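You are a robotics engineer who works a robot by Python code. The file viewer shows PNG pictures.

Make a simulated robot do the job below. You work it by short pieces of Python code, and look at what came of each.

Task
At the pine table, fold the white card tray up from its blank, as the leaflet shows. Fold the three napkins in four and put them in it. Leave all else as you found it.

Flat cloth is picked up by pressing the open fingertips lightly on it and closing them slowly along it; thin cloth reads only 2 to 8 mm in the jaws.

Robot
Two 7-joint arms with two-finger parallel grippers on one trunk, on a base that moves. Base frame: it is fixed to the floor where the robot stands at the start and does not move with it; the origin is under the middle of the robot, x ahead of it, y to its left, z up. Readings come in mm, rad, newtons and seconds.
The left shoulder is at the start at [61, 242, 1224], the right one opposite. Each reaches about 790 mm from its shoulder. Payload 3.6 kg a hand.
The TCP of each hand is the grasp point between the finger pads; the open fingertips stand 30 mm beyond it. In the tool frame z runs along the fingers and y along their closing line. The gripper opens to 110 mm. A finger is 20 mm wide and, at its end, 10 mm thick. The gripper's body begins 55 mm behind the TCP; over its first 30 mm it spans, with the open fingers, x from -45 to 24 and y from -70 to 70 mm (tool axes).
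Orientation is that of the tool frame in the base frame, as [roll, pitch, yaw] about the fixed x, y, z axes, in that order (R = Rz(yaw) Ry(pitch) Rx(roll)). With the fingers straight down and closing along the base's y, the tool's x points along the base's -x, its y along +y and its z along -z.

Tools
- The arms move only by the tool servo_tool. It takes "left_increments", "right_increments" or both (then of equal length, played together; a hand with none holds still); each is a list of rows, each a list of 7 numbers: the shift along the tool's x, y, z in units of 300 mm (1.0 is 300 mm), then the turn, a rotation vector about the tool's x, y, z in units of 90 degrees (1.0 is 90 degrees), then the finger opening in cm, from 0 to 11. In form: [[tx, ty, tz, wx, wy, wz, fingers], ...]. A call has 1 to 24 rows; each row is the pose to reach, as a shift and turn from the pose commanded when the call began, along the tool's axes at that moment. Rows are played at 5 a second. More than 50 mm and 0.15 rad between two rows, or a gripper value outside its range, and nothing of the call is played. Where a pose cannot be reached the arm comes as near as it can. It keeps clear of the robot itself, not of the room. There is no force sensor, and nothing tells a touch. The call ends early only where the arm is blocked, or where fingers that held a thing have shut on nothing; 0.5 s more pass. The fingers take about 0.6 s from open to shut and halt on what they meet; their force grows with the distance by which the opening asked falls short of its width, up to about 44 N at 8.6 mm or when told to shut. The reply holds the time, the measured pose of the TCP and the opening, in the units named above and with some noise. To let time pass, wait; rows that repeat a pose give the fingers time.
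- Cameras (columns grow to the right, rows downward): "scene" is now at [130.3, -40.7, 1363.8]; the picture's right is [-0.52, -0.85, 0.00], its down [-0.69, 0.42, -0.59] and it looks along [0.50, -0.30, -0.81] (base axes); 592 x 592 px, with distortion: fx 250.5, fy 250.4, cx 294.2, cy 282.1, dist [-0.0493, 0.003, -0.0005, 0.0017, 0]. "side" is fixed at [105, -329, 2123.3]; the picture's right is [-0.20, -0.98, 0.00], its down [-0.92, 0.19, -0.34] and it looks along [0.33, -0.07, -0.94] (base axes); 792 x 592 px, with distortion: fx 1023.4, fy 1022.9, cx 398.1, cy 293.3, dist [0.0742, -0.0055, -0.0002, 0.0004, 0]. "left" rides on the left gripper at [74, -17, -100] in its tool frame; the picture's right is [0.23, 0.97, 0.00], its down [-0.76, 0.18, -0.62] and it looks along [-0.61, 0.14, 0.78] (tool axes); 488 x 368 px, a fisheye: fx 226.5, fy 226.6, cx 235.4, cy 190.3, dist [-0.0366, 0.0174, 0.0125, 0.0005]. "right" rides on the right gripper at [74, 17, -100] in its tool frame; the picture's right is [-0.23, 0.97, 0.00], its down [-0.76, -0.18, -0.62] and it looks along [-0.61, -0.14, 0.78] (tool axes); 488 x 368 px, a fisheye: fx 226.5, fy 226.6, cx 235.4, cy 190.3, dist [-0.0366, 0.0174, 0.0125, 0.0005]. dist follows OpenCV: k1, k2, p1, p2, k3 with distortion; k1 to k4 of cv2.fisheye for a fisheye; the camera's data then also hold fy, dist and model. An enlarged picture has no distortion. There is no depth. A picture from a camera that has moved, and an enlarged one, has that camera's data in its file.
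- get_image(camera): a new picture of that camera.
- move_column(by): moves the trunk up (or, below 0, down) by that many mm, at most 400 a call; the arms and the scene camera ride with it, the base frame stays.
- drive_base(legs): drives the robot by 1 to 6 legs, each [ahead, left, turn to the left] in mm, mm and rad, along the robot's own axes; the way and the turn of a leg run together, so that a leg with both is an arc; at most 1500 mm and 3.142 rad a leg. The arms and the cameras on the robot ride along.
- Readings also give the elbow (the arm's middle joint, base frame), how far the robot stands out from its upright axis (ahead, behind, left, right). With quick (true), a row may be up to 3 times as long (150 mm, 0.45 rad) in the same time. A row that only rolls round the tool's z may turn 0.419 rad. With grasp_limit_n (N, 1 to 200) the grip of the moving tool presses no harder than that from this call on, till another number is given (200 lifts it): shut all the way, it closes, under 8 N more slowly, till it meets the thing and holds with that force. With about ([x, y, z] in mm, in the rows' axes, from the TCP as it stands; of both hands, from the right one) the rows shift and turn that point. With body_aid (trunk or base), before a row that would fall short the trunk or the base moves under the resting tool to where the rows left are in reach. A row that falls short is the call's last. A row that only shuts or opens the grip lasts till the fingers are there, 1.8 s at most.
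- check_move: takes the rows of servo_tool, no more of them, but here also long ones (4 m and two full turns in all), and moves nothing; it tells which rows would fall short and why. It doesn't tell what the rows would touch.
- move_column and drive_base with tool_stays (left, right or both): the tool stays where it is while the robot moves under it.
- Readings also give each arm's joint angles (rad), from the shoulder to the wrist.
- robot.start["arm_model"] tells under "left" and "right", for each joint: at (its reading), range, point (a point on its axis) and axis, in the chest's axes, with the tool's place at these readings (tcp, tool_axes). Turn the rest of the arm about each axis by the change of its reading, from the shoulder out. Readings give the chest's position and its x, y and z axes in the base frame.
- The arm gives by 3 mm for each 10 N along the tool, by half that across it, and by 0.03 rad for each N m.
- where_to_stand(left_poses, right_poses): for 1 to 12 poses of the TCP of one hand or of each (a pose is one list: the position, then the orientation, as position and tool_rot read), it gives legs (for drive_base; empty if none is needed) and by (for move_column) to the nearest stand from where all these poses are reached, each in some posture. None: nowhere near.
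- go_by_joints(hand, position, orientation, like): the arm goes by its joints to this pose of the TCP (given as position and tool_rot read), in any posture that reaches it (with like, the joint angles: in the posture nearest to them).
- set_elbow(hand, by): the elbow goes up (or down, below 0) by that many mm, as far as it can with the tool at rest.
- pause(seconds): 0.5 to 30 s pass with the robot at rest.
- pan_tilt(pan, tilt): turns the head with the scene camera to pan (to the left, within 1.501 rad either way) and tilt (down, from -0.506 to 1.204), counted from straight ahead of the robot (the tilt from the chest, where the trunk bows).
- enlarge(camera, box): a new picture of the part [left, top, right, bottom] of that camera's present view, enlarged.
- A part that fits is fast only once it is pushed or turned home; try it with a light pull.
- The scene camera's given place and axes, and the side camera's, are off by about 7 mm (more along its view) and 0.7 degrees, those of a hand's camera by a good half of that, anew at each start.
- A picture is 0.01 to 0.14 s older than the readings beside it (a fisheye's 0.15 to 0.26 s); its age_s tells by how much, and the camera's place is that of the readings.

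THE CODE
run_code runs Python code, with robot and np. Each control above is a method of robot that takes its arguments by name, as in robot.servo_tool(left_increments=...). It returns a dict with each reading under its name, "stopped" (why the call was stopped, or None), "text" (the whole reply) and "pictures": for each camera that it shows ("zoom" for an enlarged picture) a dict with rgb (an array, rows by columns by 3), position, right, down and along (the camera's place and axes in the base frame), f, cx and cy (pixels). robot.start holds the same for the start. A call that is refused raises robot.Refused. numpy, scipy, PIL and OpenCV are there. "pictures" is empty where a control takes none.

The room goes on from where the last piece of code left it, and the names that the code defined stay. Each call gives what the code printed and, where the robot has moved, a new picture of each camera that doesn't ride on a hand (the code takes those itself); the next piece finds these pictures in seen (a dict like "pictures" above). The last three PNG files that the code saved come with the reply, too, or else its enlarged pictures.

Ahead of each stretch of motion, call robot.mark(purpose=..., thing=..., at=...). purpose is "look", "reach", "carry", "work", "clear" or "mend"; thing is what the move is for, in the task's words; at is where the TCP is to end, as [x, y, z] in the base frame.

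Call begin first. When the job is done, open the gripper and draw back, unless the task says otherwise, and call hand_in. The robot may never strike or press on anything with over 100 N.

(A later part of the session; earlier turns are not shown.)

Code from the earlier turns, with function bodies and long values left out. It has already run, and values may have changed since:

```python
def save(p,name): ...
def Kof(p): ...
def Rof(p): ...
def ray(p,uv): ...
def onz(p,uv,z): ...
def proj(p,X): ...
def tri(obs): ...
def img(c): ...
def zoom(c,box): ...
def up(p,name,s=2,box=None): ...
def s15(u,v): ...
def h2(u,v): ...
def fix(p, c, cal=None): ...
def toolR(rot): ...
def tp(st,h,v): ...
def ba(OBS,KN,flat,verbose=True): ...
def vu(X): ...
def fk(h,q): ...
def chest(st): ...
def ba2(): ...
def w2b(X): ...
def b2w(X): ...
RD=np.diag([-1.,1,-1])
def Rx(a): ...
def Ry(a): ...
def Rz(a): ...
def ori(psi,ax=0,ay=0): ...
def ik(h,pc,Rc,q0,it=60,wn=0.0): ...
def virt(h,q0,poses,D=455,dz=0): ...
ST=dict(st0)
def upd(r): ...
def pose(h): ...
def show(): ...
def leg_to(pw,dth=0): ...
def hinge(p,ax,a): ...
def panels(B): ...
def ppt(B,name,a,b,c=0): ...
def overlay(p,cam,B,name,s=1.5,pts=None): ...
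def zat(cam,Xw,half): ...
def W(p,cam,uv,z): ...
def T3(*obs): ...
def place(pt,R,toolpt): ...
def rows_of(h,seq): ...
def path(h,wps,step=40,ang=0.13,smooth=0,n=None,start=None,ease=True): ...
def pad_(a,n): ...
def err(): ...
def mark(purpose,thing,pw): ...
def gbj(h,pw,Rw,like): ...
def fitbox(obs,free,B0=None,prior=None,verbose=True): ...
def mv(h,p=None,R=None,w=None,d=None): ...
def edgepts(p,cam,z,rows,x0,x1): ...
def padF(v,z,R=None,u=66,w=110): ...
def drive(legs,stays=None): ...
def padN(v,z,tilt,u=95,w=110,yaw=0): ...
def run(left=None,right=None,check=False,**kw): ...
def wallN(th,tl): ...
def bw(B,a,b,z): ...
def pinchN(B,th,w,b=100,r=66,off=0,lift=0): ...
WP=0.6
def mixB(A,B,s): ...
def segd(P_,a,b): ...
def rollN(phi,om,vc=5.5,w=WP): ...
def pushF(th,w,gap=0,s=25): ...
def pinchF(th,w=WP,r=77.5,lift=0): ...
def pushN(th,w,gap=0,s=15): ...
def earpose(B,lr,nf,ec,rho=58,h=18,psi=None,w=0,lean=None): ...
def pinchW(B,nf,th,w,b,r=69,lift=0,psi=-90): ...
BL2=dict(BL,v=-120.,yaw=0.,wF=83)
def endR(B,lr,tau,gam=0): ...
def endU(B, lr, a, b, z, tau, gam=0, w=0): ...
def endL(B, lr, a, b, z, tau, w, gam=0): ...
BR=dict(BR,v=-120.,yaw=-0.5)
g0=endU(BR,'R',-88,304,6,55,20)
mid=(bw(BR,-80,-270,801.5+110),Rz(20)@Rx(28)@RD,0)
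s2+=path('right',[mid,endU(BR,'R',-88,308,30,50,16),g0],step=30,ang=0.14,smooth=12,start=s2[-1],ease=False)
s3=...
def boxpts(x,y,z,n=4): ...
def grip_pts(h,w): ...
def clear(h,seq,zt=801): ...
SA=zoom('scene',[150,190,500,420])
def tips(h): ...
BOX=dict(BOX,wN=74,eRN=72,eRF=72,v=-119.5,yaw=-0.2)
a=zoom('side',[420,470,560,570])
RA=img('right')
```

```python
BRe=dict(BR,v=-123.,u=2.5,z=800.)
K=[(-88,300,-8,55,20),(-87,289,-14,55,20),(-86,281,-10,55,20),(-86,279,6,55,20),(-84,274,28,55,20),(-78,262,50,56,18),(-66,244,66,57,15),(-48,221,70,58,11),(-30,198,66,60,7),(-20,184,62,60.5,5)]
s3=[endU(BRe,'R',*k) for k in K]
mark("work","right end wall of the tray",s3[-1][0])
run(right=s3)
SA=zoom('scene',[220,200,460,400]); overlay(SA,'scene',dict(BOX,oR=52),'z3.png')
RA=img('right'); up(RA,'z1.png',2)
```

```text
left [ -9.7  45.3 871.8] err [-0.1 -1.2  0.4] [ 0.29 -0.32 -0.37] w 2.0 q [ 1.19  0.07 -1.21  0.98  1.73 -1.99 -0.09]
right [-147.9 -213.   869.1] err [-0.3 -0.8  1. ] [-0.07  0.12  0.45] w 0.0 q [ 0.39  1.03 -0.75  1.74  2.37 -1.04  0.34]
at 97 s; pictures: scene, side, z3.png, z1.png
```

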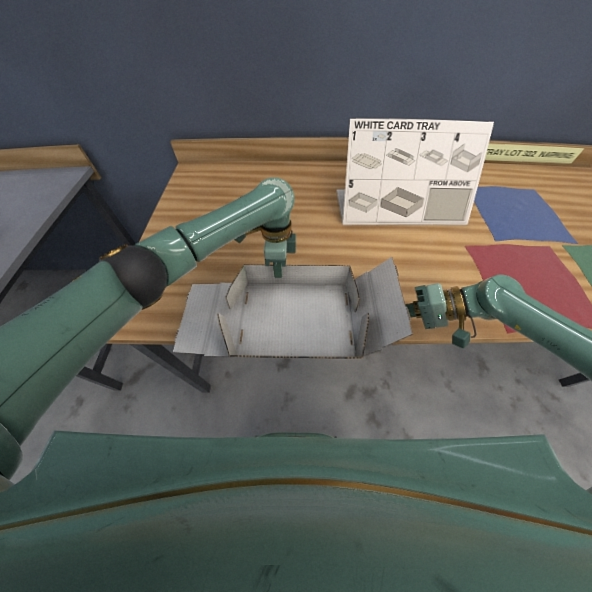

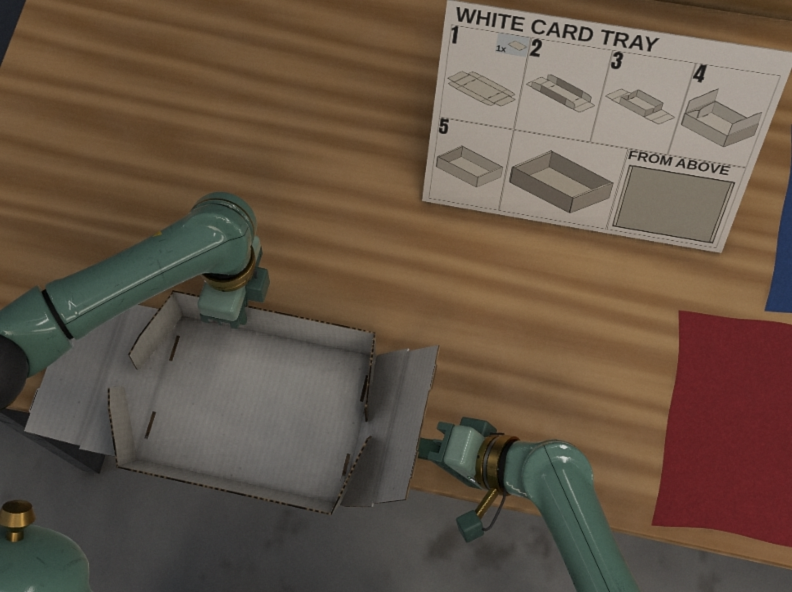

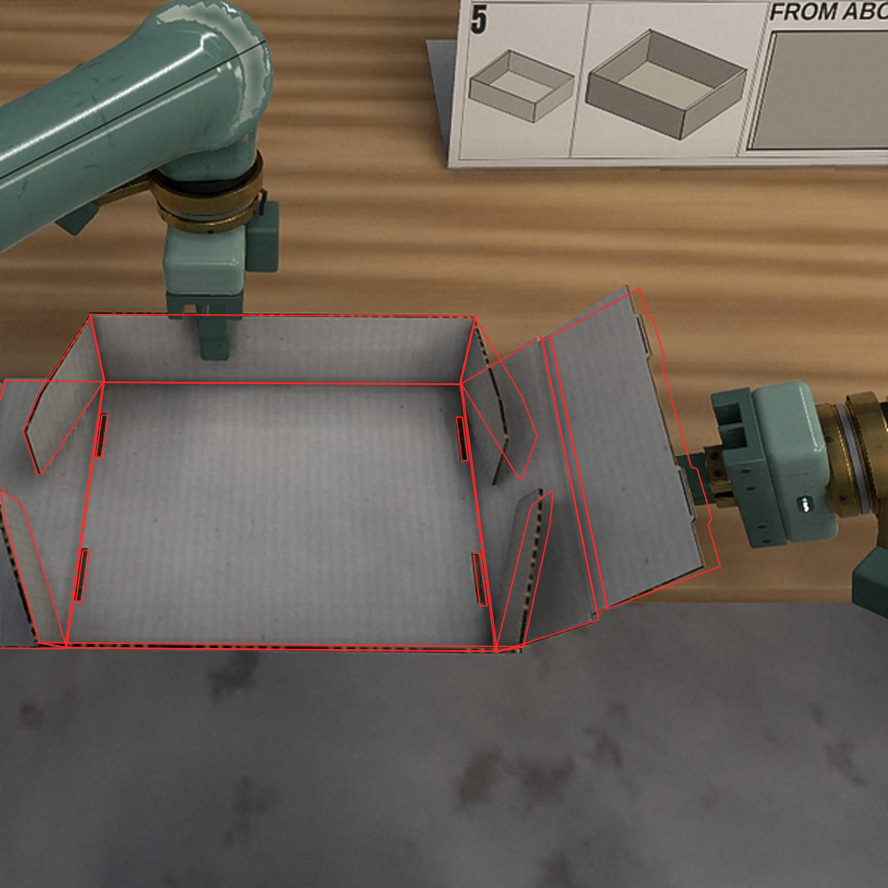

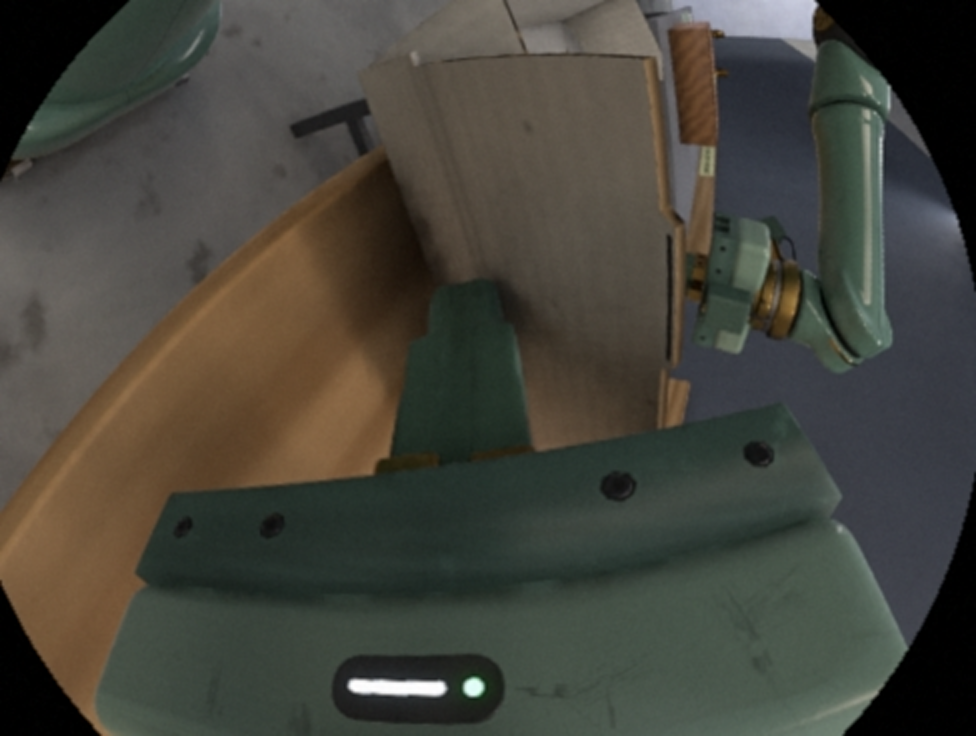

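```python
BRe=dict(BRe,v=-122.,u=2.0)
s3=[endU(BRe,'R',*k) for k in[(-12,175,59,61,3),(-5,163,57,62,1),(0,152,56,62,0),(0,144,56,62,0),(0,140.5,56,62,0)]]
sL=[pinchW(BL2,'F',t,WP,48) for t in(83,83.5,85,86.5,87.5)]
mark("work","right end wall of the tray",s3[-1][0])
run(left=sL,right=s3)
SA=zoom('scene',[220,200,460,400]); overlay(SA,'scene',dict(BOX,oR=87,wF=87.5,eRN=88,eRF=88),'z3.png')
DA=zoom('side',[270,290,520,530]); up(DA,'z2.png',1)
RA=img('right'); overlay(RA,'right',dict(BRe,oR=87,wF=87.5,wN=74,eRN=88,eRF=88,eLN=68,eLF=70),'z1.png',2)
```

```text
left [-14.7  45.7 872.3] err [ 0.3 -0.8  0.5] [ 0.4  -0.18 -0.25] w 2.0 q [ 1.17  0.13 -1.23  1.13  1.66 -1.96 -0.03]
right [-123.7 -170.7  861.9] err [-0.2 -1.   0.6] [ 0.03 -0.    0.26] w 0.0 q [ 0.52  0.86 -0.82  1.61  2.34 -1.15  0.38]
at 98 s; pictures: scene, side, z3.png, z2.png, z1.png
```

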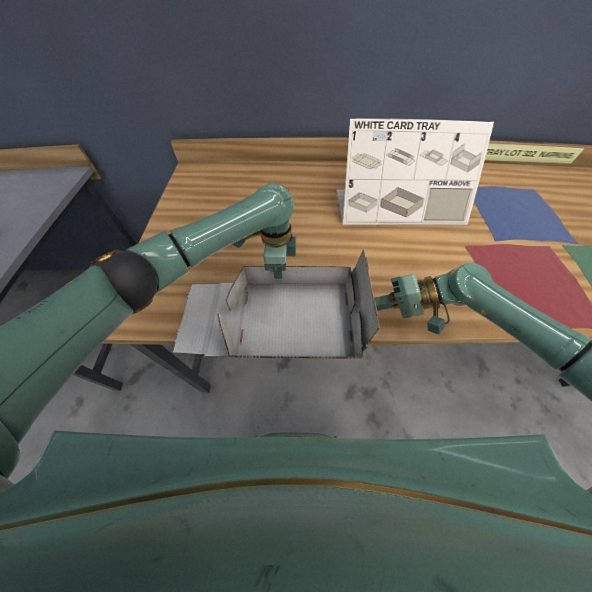

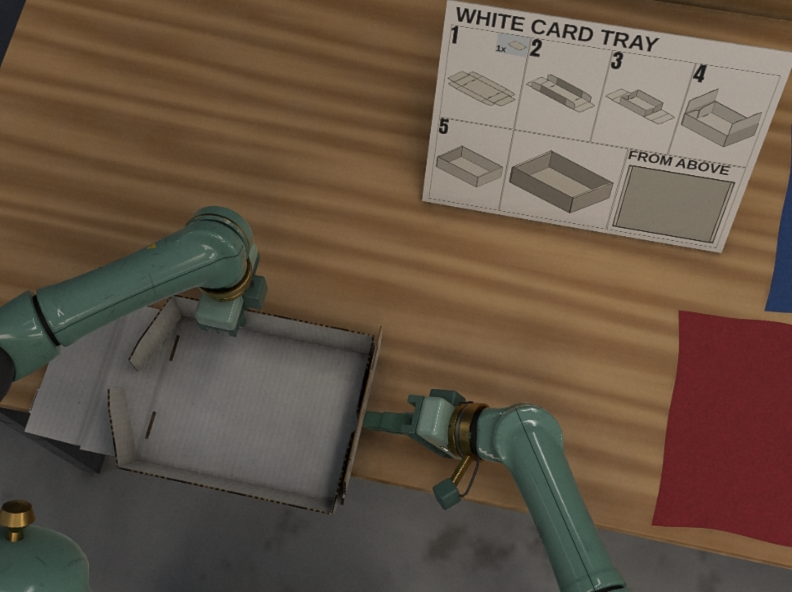

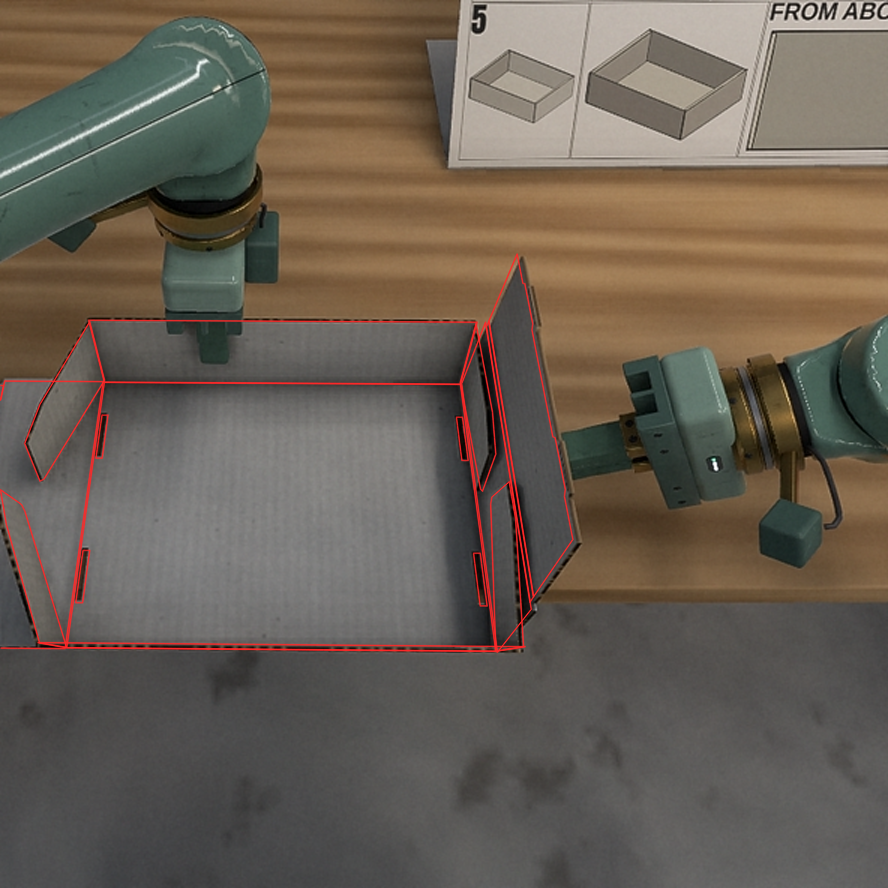

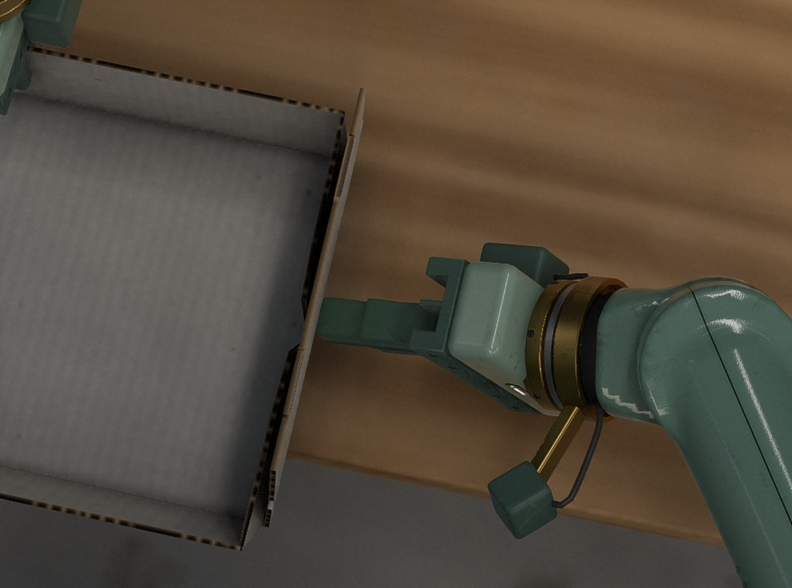

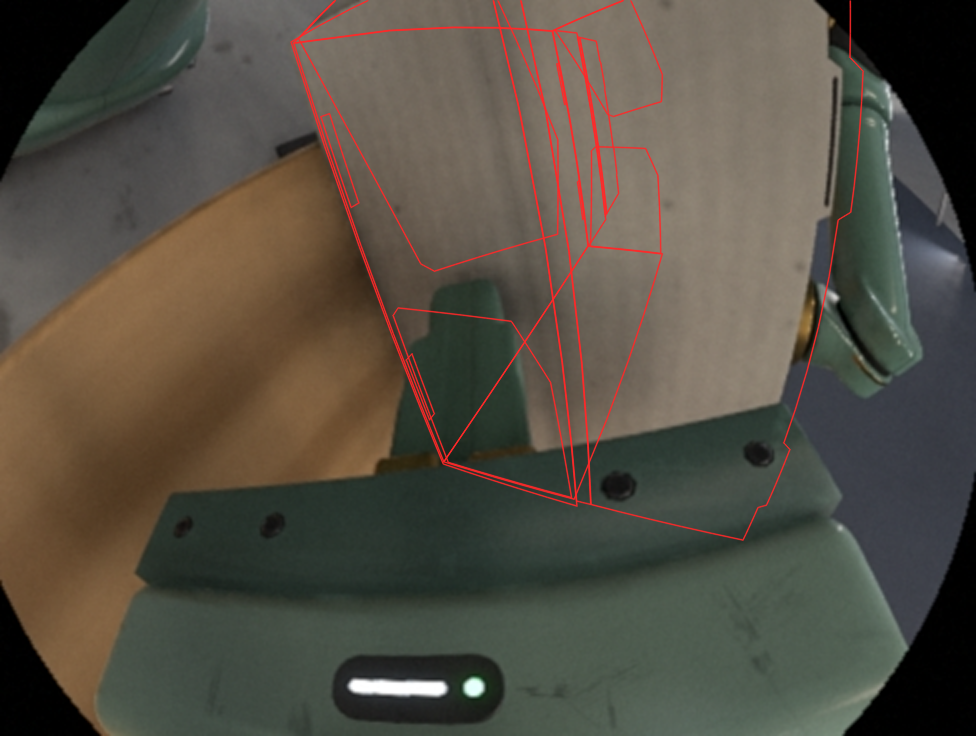

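```python
BRe=dict(BRe,z=798.5,u=2.5)
K2=[(147,47,65,8),(150,46,67,20),(149,47,67,32),(144,48,65,42),(140,50,60,50),(139.5,52,52,54),(139.5,52,44,56),(139.5,52,36,56),(139.5,52,29,55),(139.5,51.5,25,55)]
s4=[endL(BRe,'R',0,b,z,t,w) for b,z,t,w in K2]
mark("work","right inner wall of the tray",s4[-1][0])
run(right=s4)
SA=zoom('scene',[260,220,420,380]); overlay(SA,'scene',dict(BOX,oR=88,wF=87.5,eRN=88,eRF=88,sR=45,iR=45),'z3.png')
DA=zoom('side',[270,290,520,530]); up(DA,'z2.png',1)
RA=img('right'); overlay(RA,'right',dict(BRe,oR=88,wF=87.5,wN=74,eRN=88,eRF=88,eLN=68,eLF=70,sR=45,iR=45),'z1.png',2)
```

```text
left [ -8.9  59.2 873.1] err [ 6.1 12.7  1.3] [ 2.68 -1.02 -1.82] w 6.6 q [ 1.18  0.14 -1.23  1.12  1.65 -1.98 -0.06]
right [-126.7 -136.8  890.5] err [ -3.6 -12.    1.7] [-1.3   0.29  0.66] w 51.8 q [ 0.98  0.81 -1.21  1.93  1.71 -1.44  1.41]
at 101 s; pictures: scene, side, z3.png, z2.png, z1.png
```

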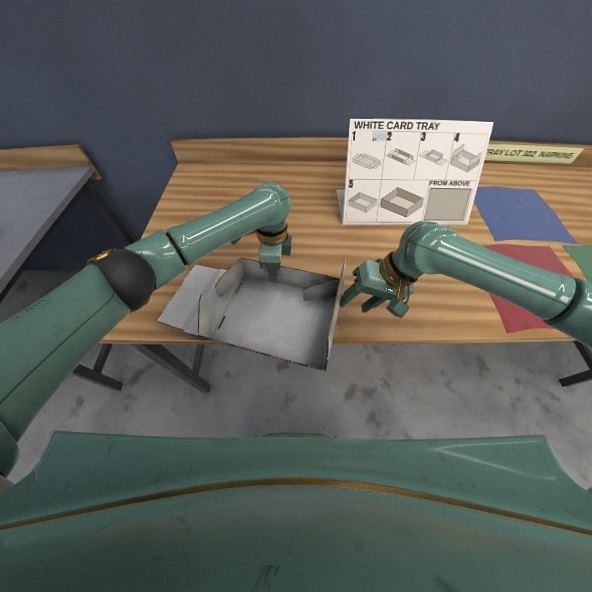

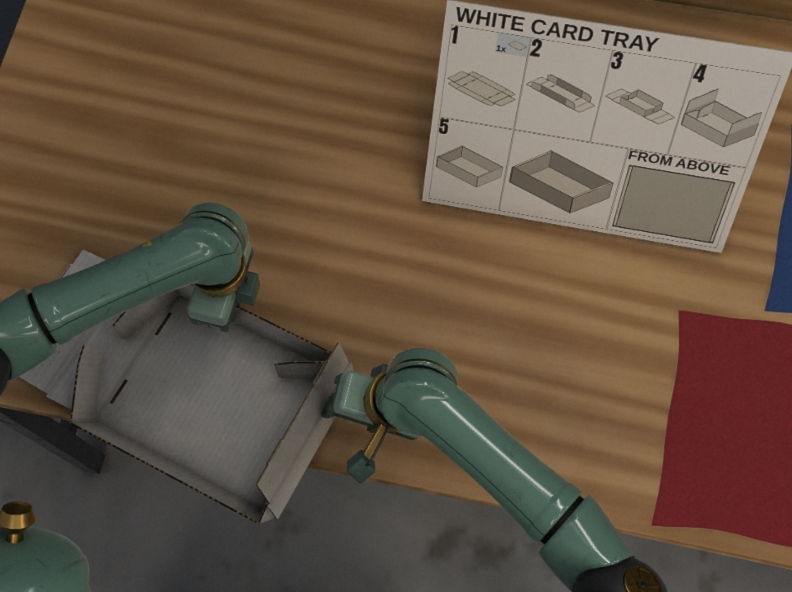

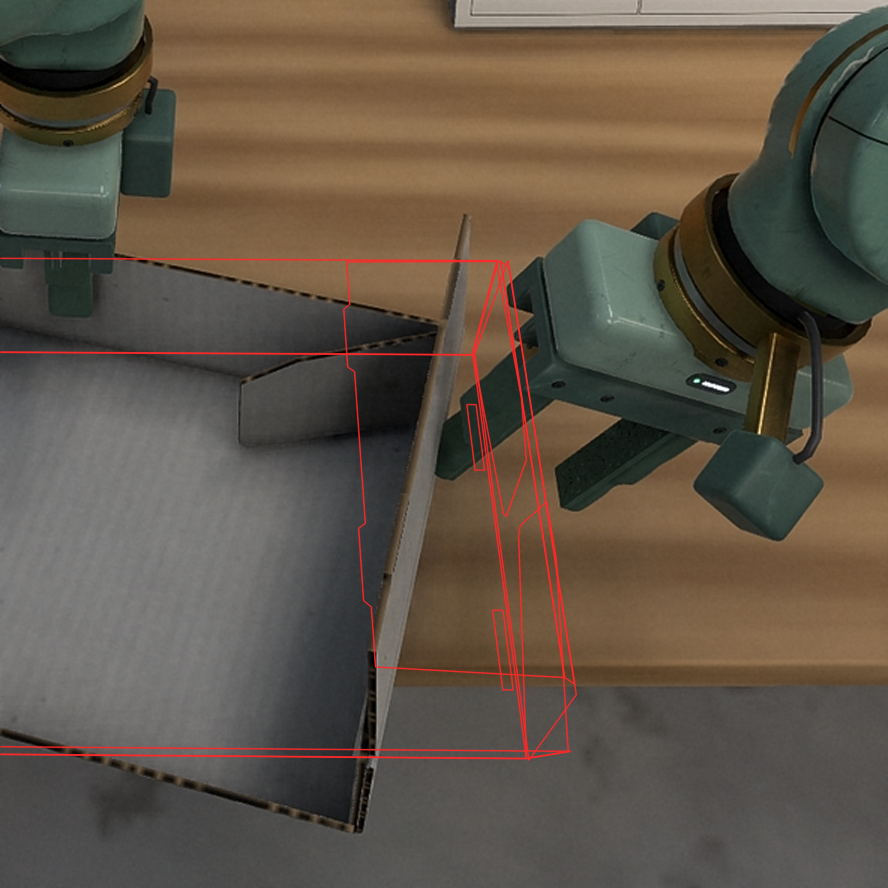

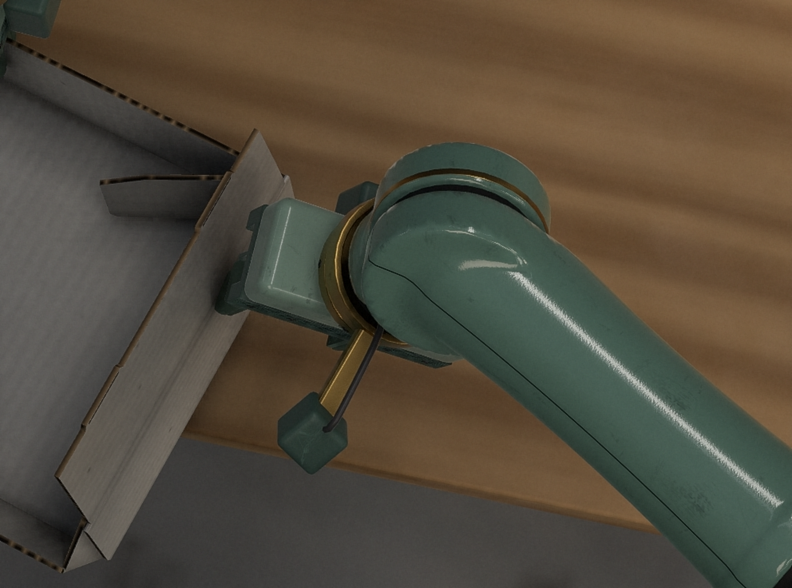

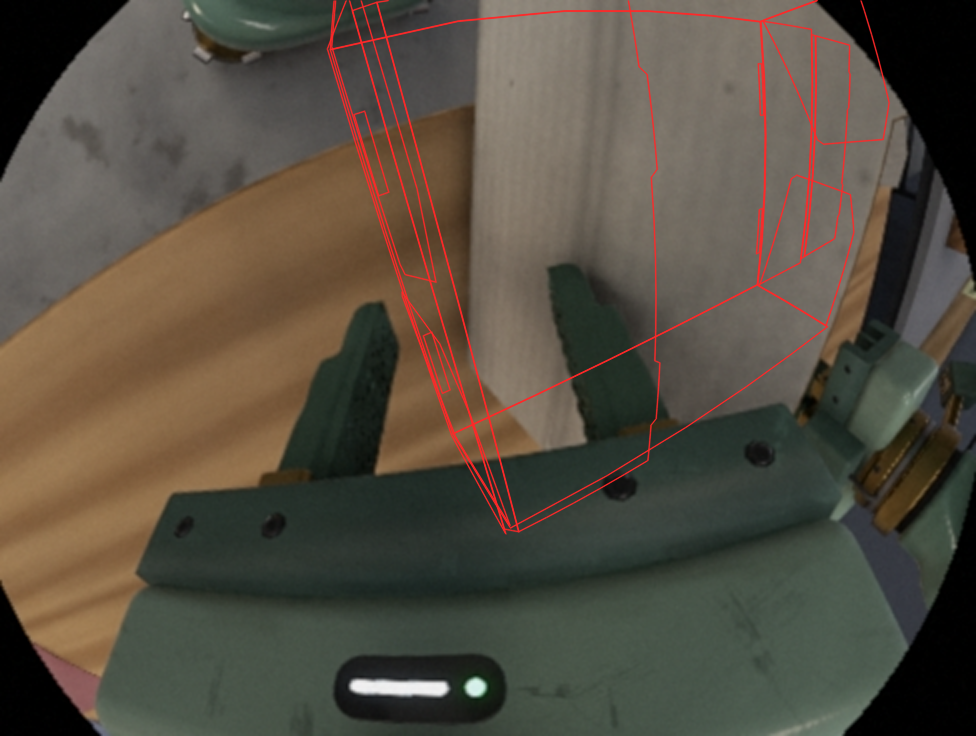

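```python
K=[(97,77,30),(108,77,37),(121,77,44),(136,77,51),(153,77,57),(172,77,62),(192,78,66),(211,81,69),(227,88,72),(238,95,75),(243,98,76)]
s=[endU(BRe,'R',0,b,z,t,0,55) for b,z,t in K]
clear('right',s)
mark("mend","right end wall of the tray",s[-1][0])
run(right=s)
SA=zoom('scene',[150,190,450,400]); up(SA,'z3.png',1.5)
DA=zoom('side',[20,250,520,560]); up(DA,'z2.png',1)
RA=img('right'); up(RA,'z1.png',2)
```

```text
clearance to table (fingers, body): [(37, 96), (29, 80), (22, 63), (16, 47), (11, 33), (8, 23), (6, 15), (8, 12), (14, 13), (20, 14), (22, 15)]
left [-15.2  44.6 872.8] err [-0.2 -1.9  1. ] [ 0.69 -0.01 -0.54] w 2.0 q [ 1.17  0.12 -1.23  1.12  1.67 -1.96 -0.04]
right [-125.  -279.3  868. ] err [-0.5 -0.7  0.6] [ 0.12  0.11 -0.26] w 55.4 q [ 0.41  0.87 -0.58  1.26  2.84 -1.64  0.18]
at 103 s; pictures: scene, side, z3.png, z2.png, z1.png
```

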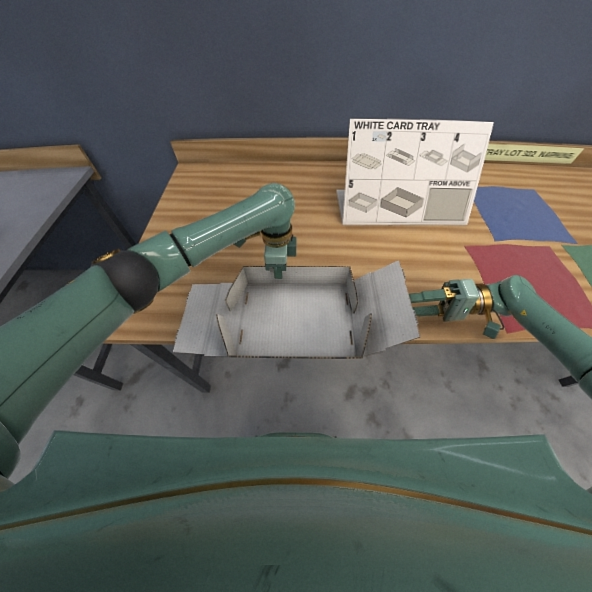

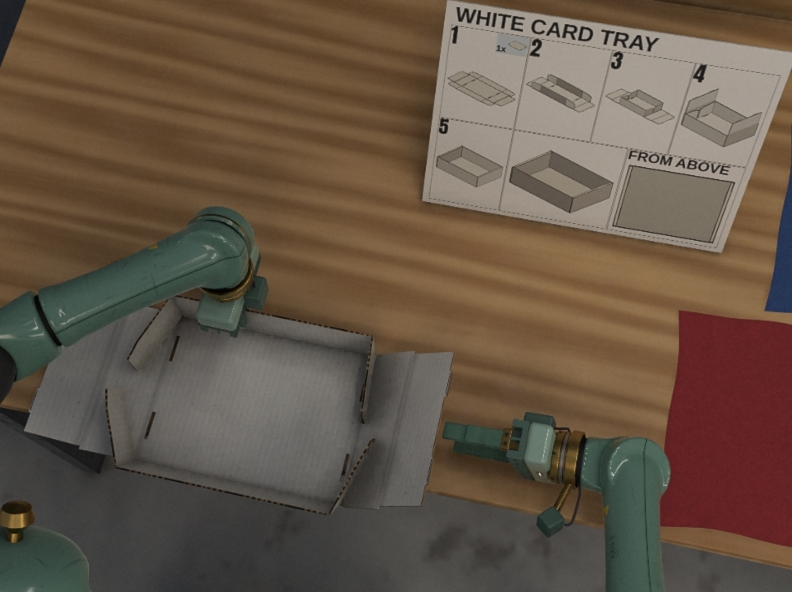

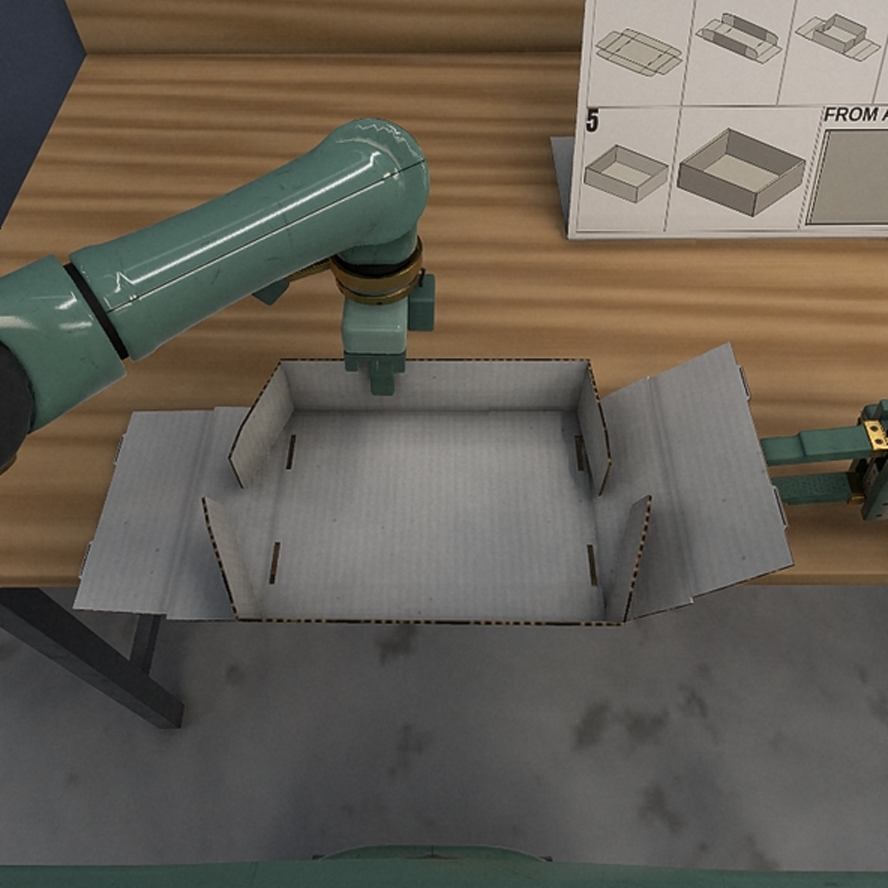

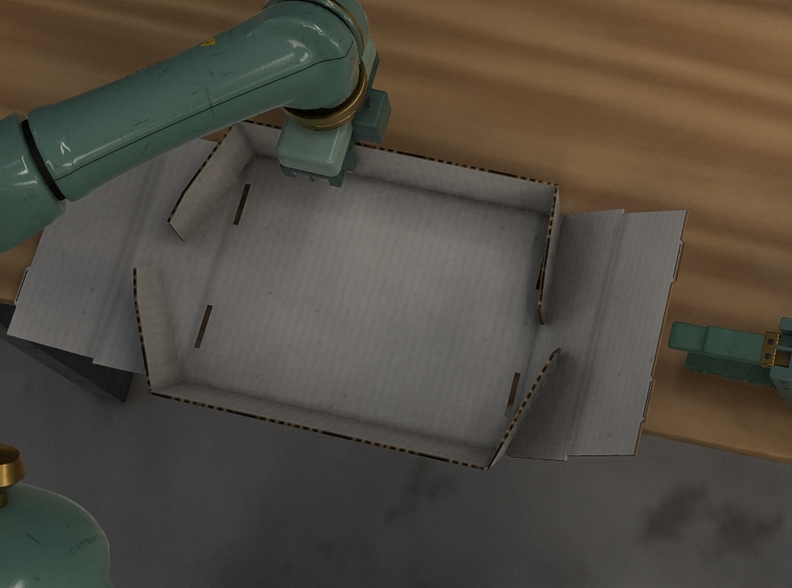

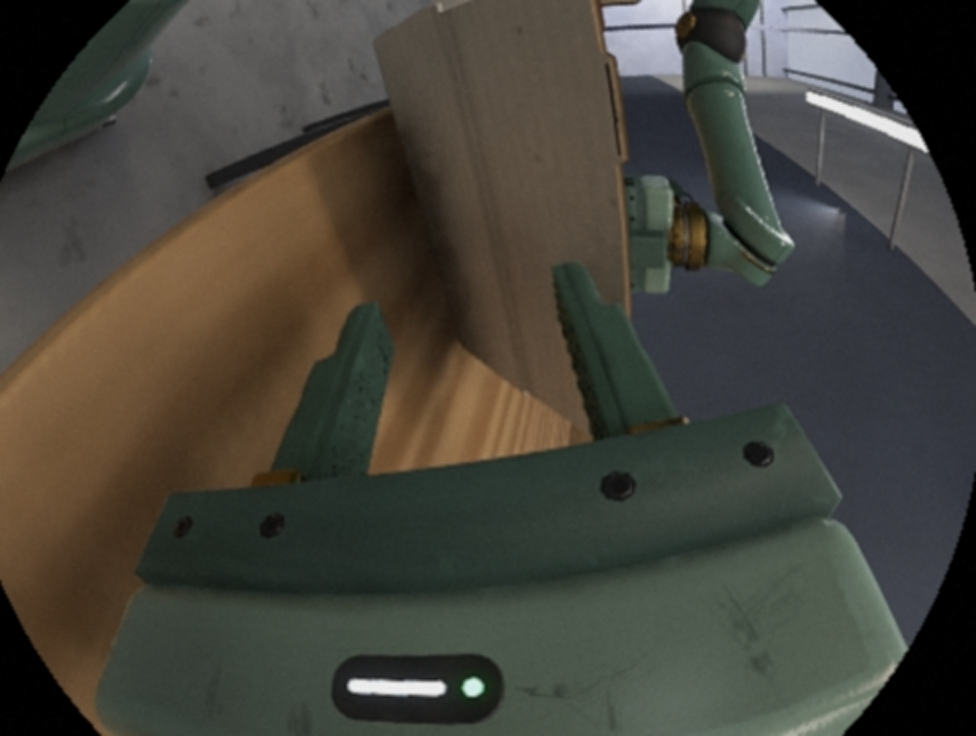

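```python
BOX=fitbox([(SA,'scene',s15(290,452),'base',54,131.5),(SA,'scene',s15(275,563),'base',-54,131.5),(SA,'scene',s15(592,565),'base',-54,-131.5),(SA,'scene',s15(74,608),'iL',-95.4,288.8),(SA,'scene',s15(133,411),'iL',95.4,288.8),
 (SA,'scene',s15(729,344),'iR',95.4,-288.8),(SA,'scene',s15(794,564),'iR',-95.4,-288.8),(SA,'scene',s15(647,376),'oR',102.6,-211.8),(SA,'scene',s15(693,602),'oR',-102.6,-211.8),(SA,'scene',s15(627,623),'wN',-174,-135.5),(SA,'scene',s15(590,360),'wF',174,-135.5),
 (DA,'side',(687,211),'iR',95.4,-288.8),(DA,'side',(637,455),'iR',-95.4,-288.8),(DA,'side',(489,468),'wN',-174,-135.5),(DA,'side',(623,209),'oR',102.6,-211.8),(DA,'side',(566,460),'oR',-102.6,-211.8),(DA,'side',(560,351),'eRN',-156,-232),(SA,'scene',s15(651,496),'eRN',-156,-232)],
 ['v','u','yaw','oR','iR','wN','wF','eRN'],dict(BOX,oR=48,iR=5))
a=zoom('scene',[385,270,465,340]); overlay(a,'scene',BOX,'z1.png',1.2,pts=tips('right'))
a=zoom('side',[400,390,540,490]); overlay(a,'side',BOX,'z2.png',1,pts=tips('right'))
overlay(RA,'right',BOX,'z3.png',2)
```

```text
{'v': -119.33, 'u': 0.63, 'yaw': -0.54, 'oR': 45.43, 'iR': 1.27, 'wN': 73.71, 'wF': 85.6, 'eRN': 71.15} res [ 1.  -0.3  0.3 -0.3 -0.2  1.1 -0.5  0.5 -0.2  1.   0.9  0.1  0.3  0.1  0.4  1.  -0.4  0.3 -0.2 -1.2  0.1 -0.   0.9 -0.1 -0.9 -1.3  1.5 -2.1 -0.2  0.3  0.
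 -1.  -2.5  2.7  1.   0.4]
at 103 s; pictures: z1.png, z2.png, z3.png
```

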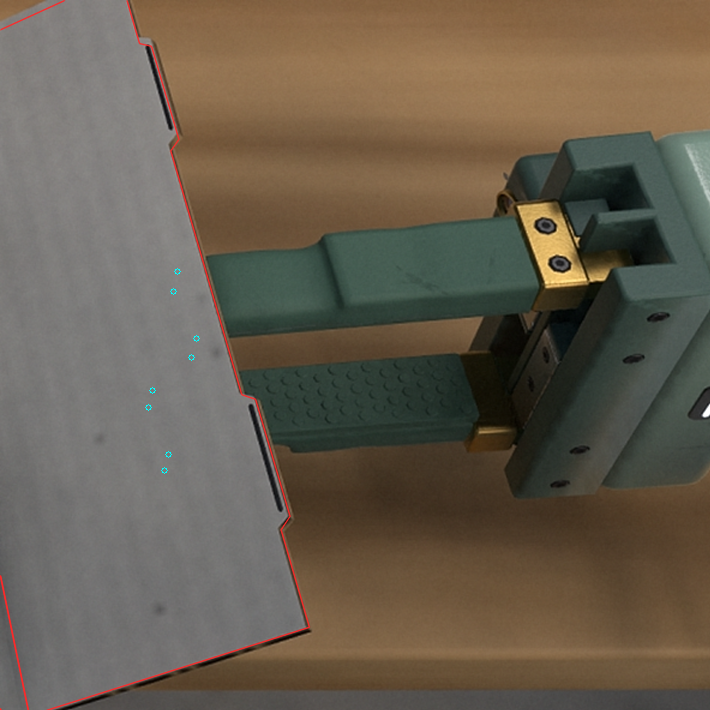

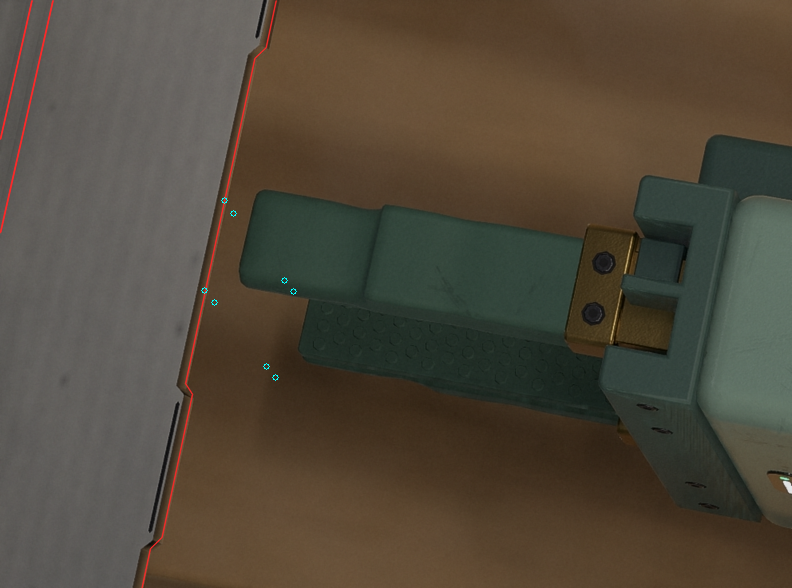

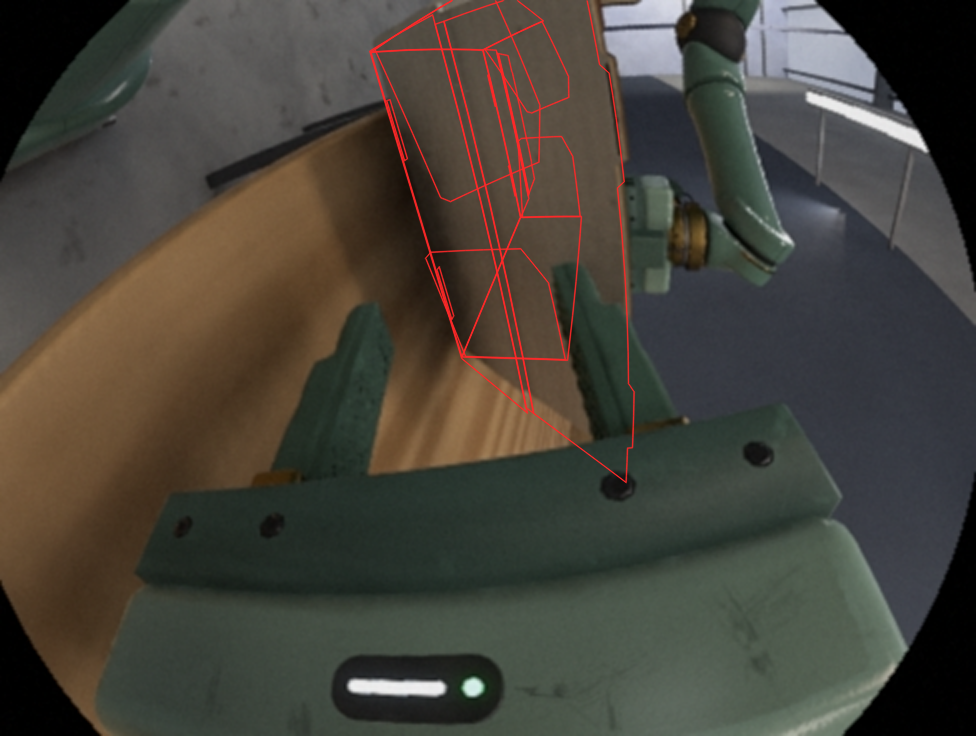

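```python
def dr(a): return np.array([np.cos(np.radians(a)),np.sin(np.radians(a))])
def chain(t1,D,d=52):
    P0=np.array([137.3,-0.9]); P1=P0+74.5*dr(t1); P2=P1+7*dr(t1+D/2); return P0,P1,P2,P2+d*dr(t1+D)+1.0*dr(t1+D-90)
def rollpose(B,lr,t1,D,w,d=52,gap=1.0,tmax=77,a=0,info=False):
    su=1 if lr=='L' else -1; P0,P1,P2,U=chain(t1,D,d)
    n=dr(t1-90); dist=(P0+(1+gap)*n-U)@n       # U's depth inside the lower finger's line
    if w is None: w=dist; tau=90-t1
    else: tau=min(tmax,180-(t1+np.degrees(np.arcsin(np.clip(dist/w,-1,1)))))
    R=endR(B,lr,tau); y=w/2+(10 if t1+D<180-tau else 0)
    if info: print(t1,D,'U',U.round(),'tau',round(tau),'w',round(w),'L',(U-w*dr(180-tau)).round())
    return (place(bw(B,a,su*U[0],B['z']+U[1]),R,[0,-su*y,30]),R,w)
BRe=dict(BOX,v=-122.5,u=5.0,z=800.)
KK=[(46,1,62),(50,5,64),(57,12,66),(65,22,66),(72,34,66),(76,41,66),(77,43,66)]
s=[rollpose(BRe,'R',*k,info=True) for k in KK]; clear('right',s)
mark("work","right inner wall of the tray",s[-1][0])
run(right=s)
SA=zoom('scene',[260,220,420,380]); overlay(SA,'scene',dict(BOX,oR=77,eRN=80,eRF=84,sR=21,iR=22),'z3.png')
DA=zoom('side',[270,290,520,530]); overlay(DA,'side',dict(BOX,oR=77,eRN=80,eRF=84,sR=21,iR=22),'z2.png',1)
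RA=img('right'); up(RA,'z1.png',2)
```

```text
46 1 U [230.  95.] tau 77 w 62 L [244.  35.]
50 5 U [220. 104.] tau 77 w 64 L [234.  41.]
57 12 U [201. 116.] tau 77 w 66 L [215.  52.]
65 22 U [174. 125.] tau 77 w 66 L [189.  61.]
72 34 U [147. 127.] tau 77 w 66 L [162.  63.]
76 41 U [132. 125.] tau 69 w 66 L [155.  63.]
77 43 U [128. 124.] tau 66 w 66 L [154.  64.]
clearance to table (fingers, body): [(13, 8), (20, 16), (30, 27), (40, 37), (51, 48), (53, 62), (53, 66)]
left [-14.9  45.  873. ] err [ 0.1 -1.5  1.2] [ 0.46  0.11 -0.48] w 2.0 q [ 1.17  0.12 -1.23  1.12  1.67 -1.96 -0.04]
right [-124.7 -164.3  906.6] err [-0.6 -0.7  0.7] [-0.02 -0.11 -0.1 ] w 64.4 q [ 0.39  0.78 -0.53  1.71  2.3  -1.32  0.56]
at 105 s; pictures: scene, side, z3.png, z2.png, z1.png
```

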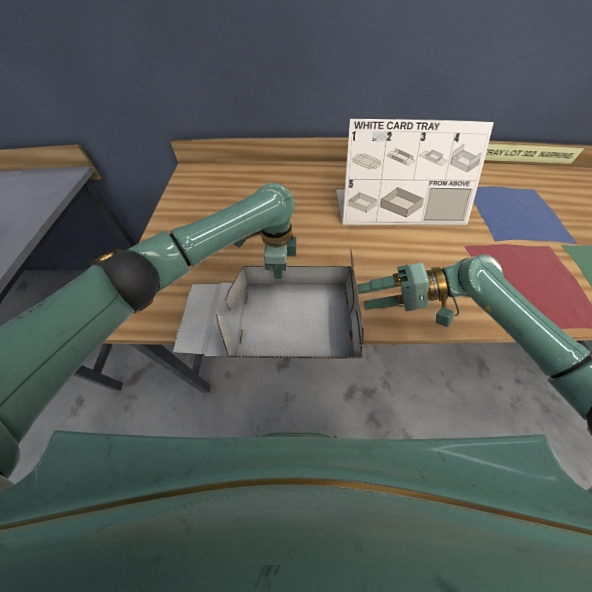

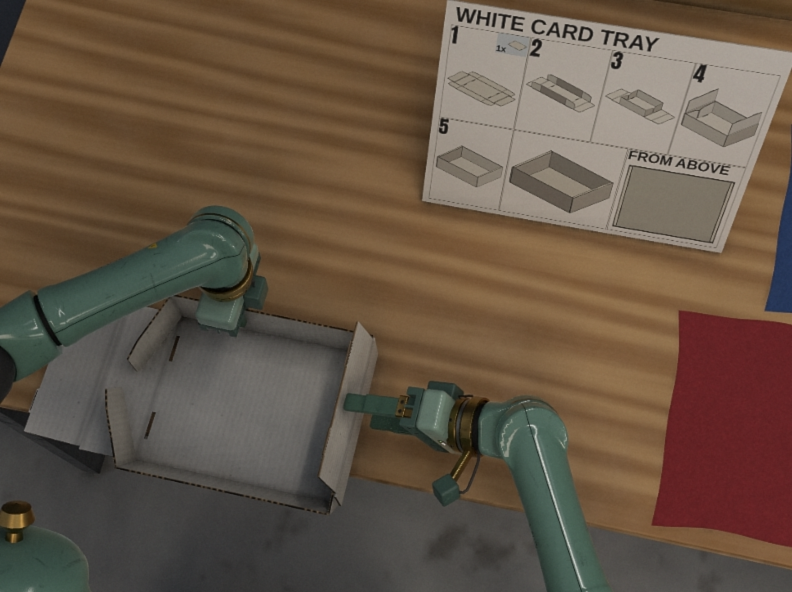

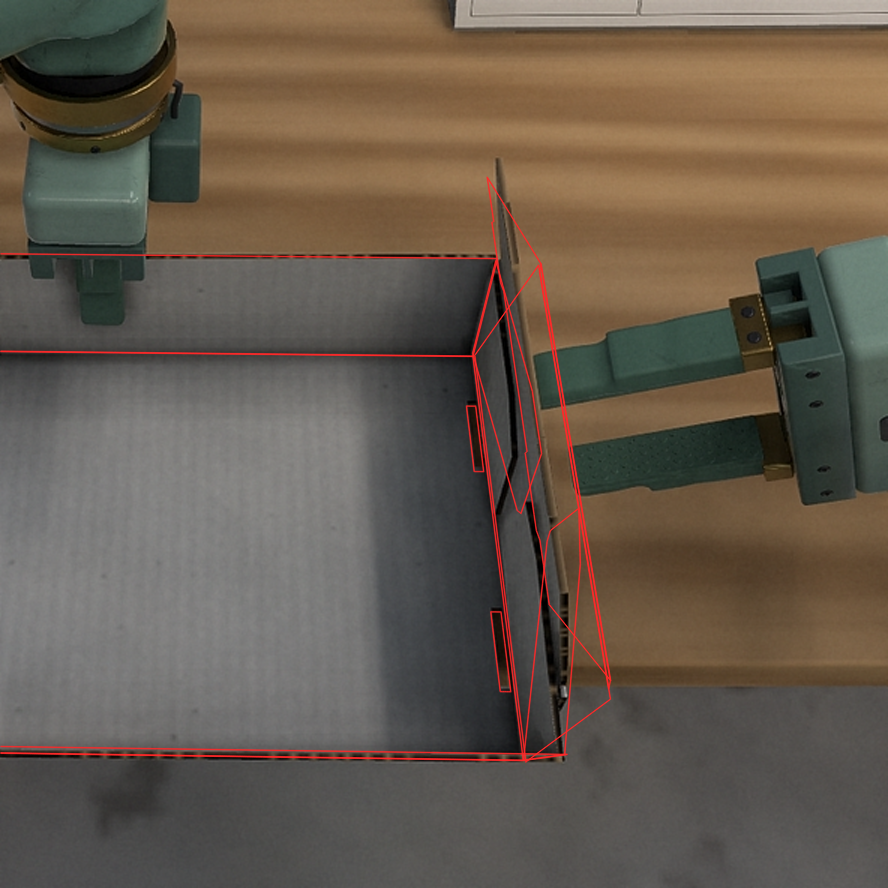

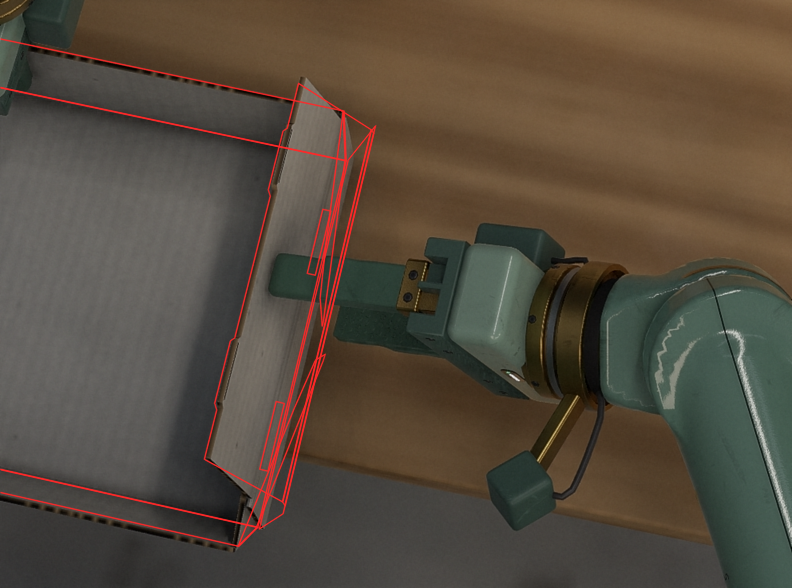

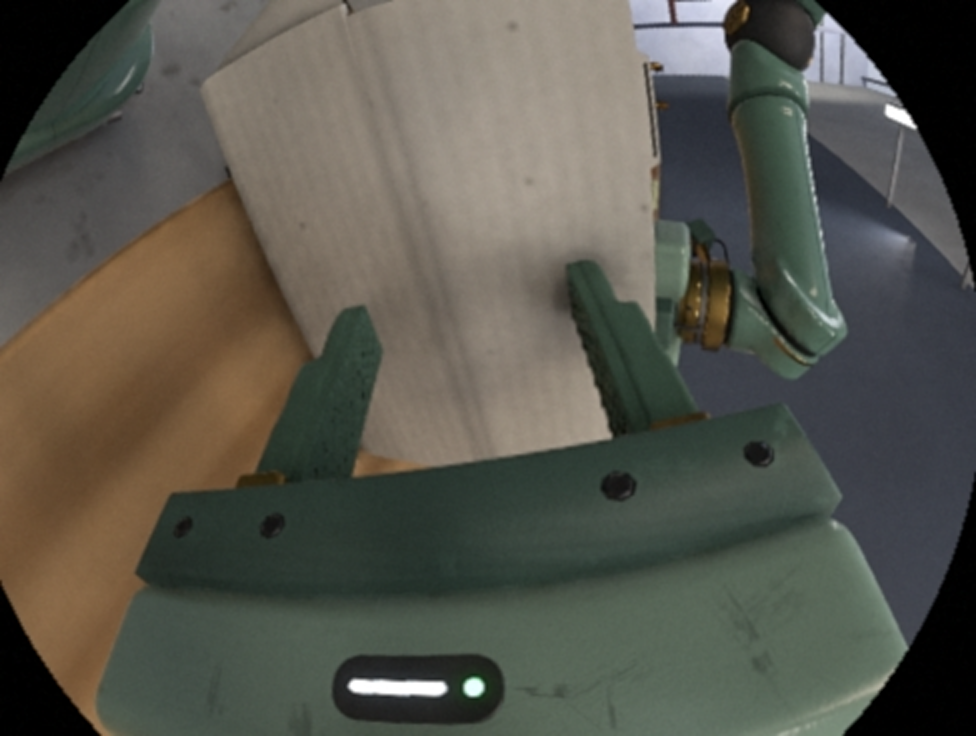

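```python
KK=[(87,27,66),(89,37,66),(89.5,47,66),(89.5,55,66),(89.5,57,66)]
s=[rollpose(BRe,'R',*k,d=50,gap=2,info=True) for k in KK]
mark("work","right inner wall of the tray",s[-1][0])
run(right=s)
Bx=dict(BOX,oR=90,eRN=88,eRF=90,sR=28,iR=29)
SA=zoom('scene',[260,220,420,380]); overlay(SA,'scene',Bx,'z3.png')
DA=zoom('side',[270,290,520,530]); overlay(DA,'side',Bx,'z2.png',1)
RA=img('right'); up(RA,'z1.png',2)
```

```text
87 27 U [121. 126.] tau 69 w 66 L [144.  65.]
89 37 U [108. 121.] tau 59 w 66 L [141.  64.]
89.5 47 U [100. 115.] tau 51 w 66 L [141.  64.]
89.5 55 U [ 95. 110.] tau 46 w 66 L [141.  63.]
89.5 57 U [ 94. 108.] tau 44 w 66 L [141.  62.]
Traceback (most recent call last):
  File "code67", line 5, in <module>
    run(right=s)
    ~~~^^^^^^^^^
  File "code31", line 10, in run
    return _run(left,right,**kw)
  File "code16", line 33, in run
    r=upd(robot.servo_tool(**{h+'_increments':rows_of(h,S[h][i:i+sz]) for h in S},**kw))
          ~~~~~~~~~~~~~~~~^^^^^^^^^^^^^^^^^^^^^^^^^^^^^^^^^^^^^^^^^^^^^^^^^^^^^^^^^^^^^
Refused: row 2 steps farther than a row can; nothing moved
at 105 s; pictures: scene, side
```

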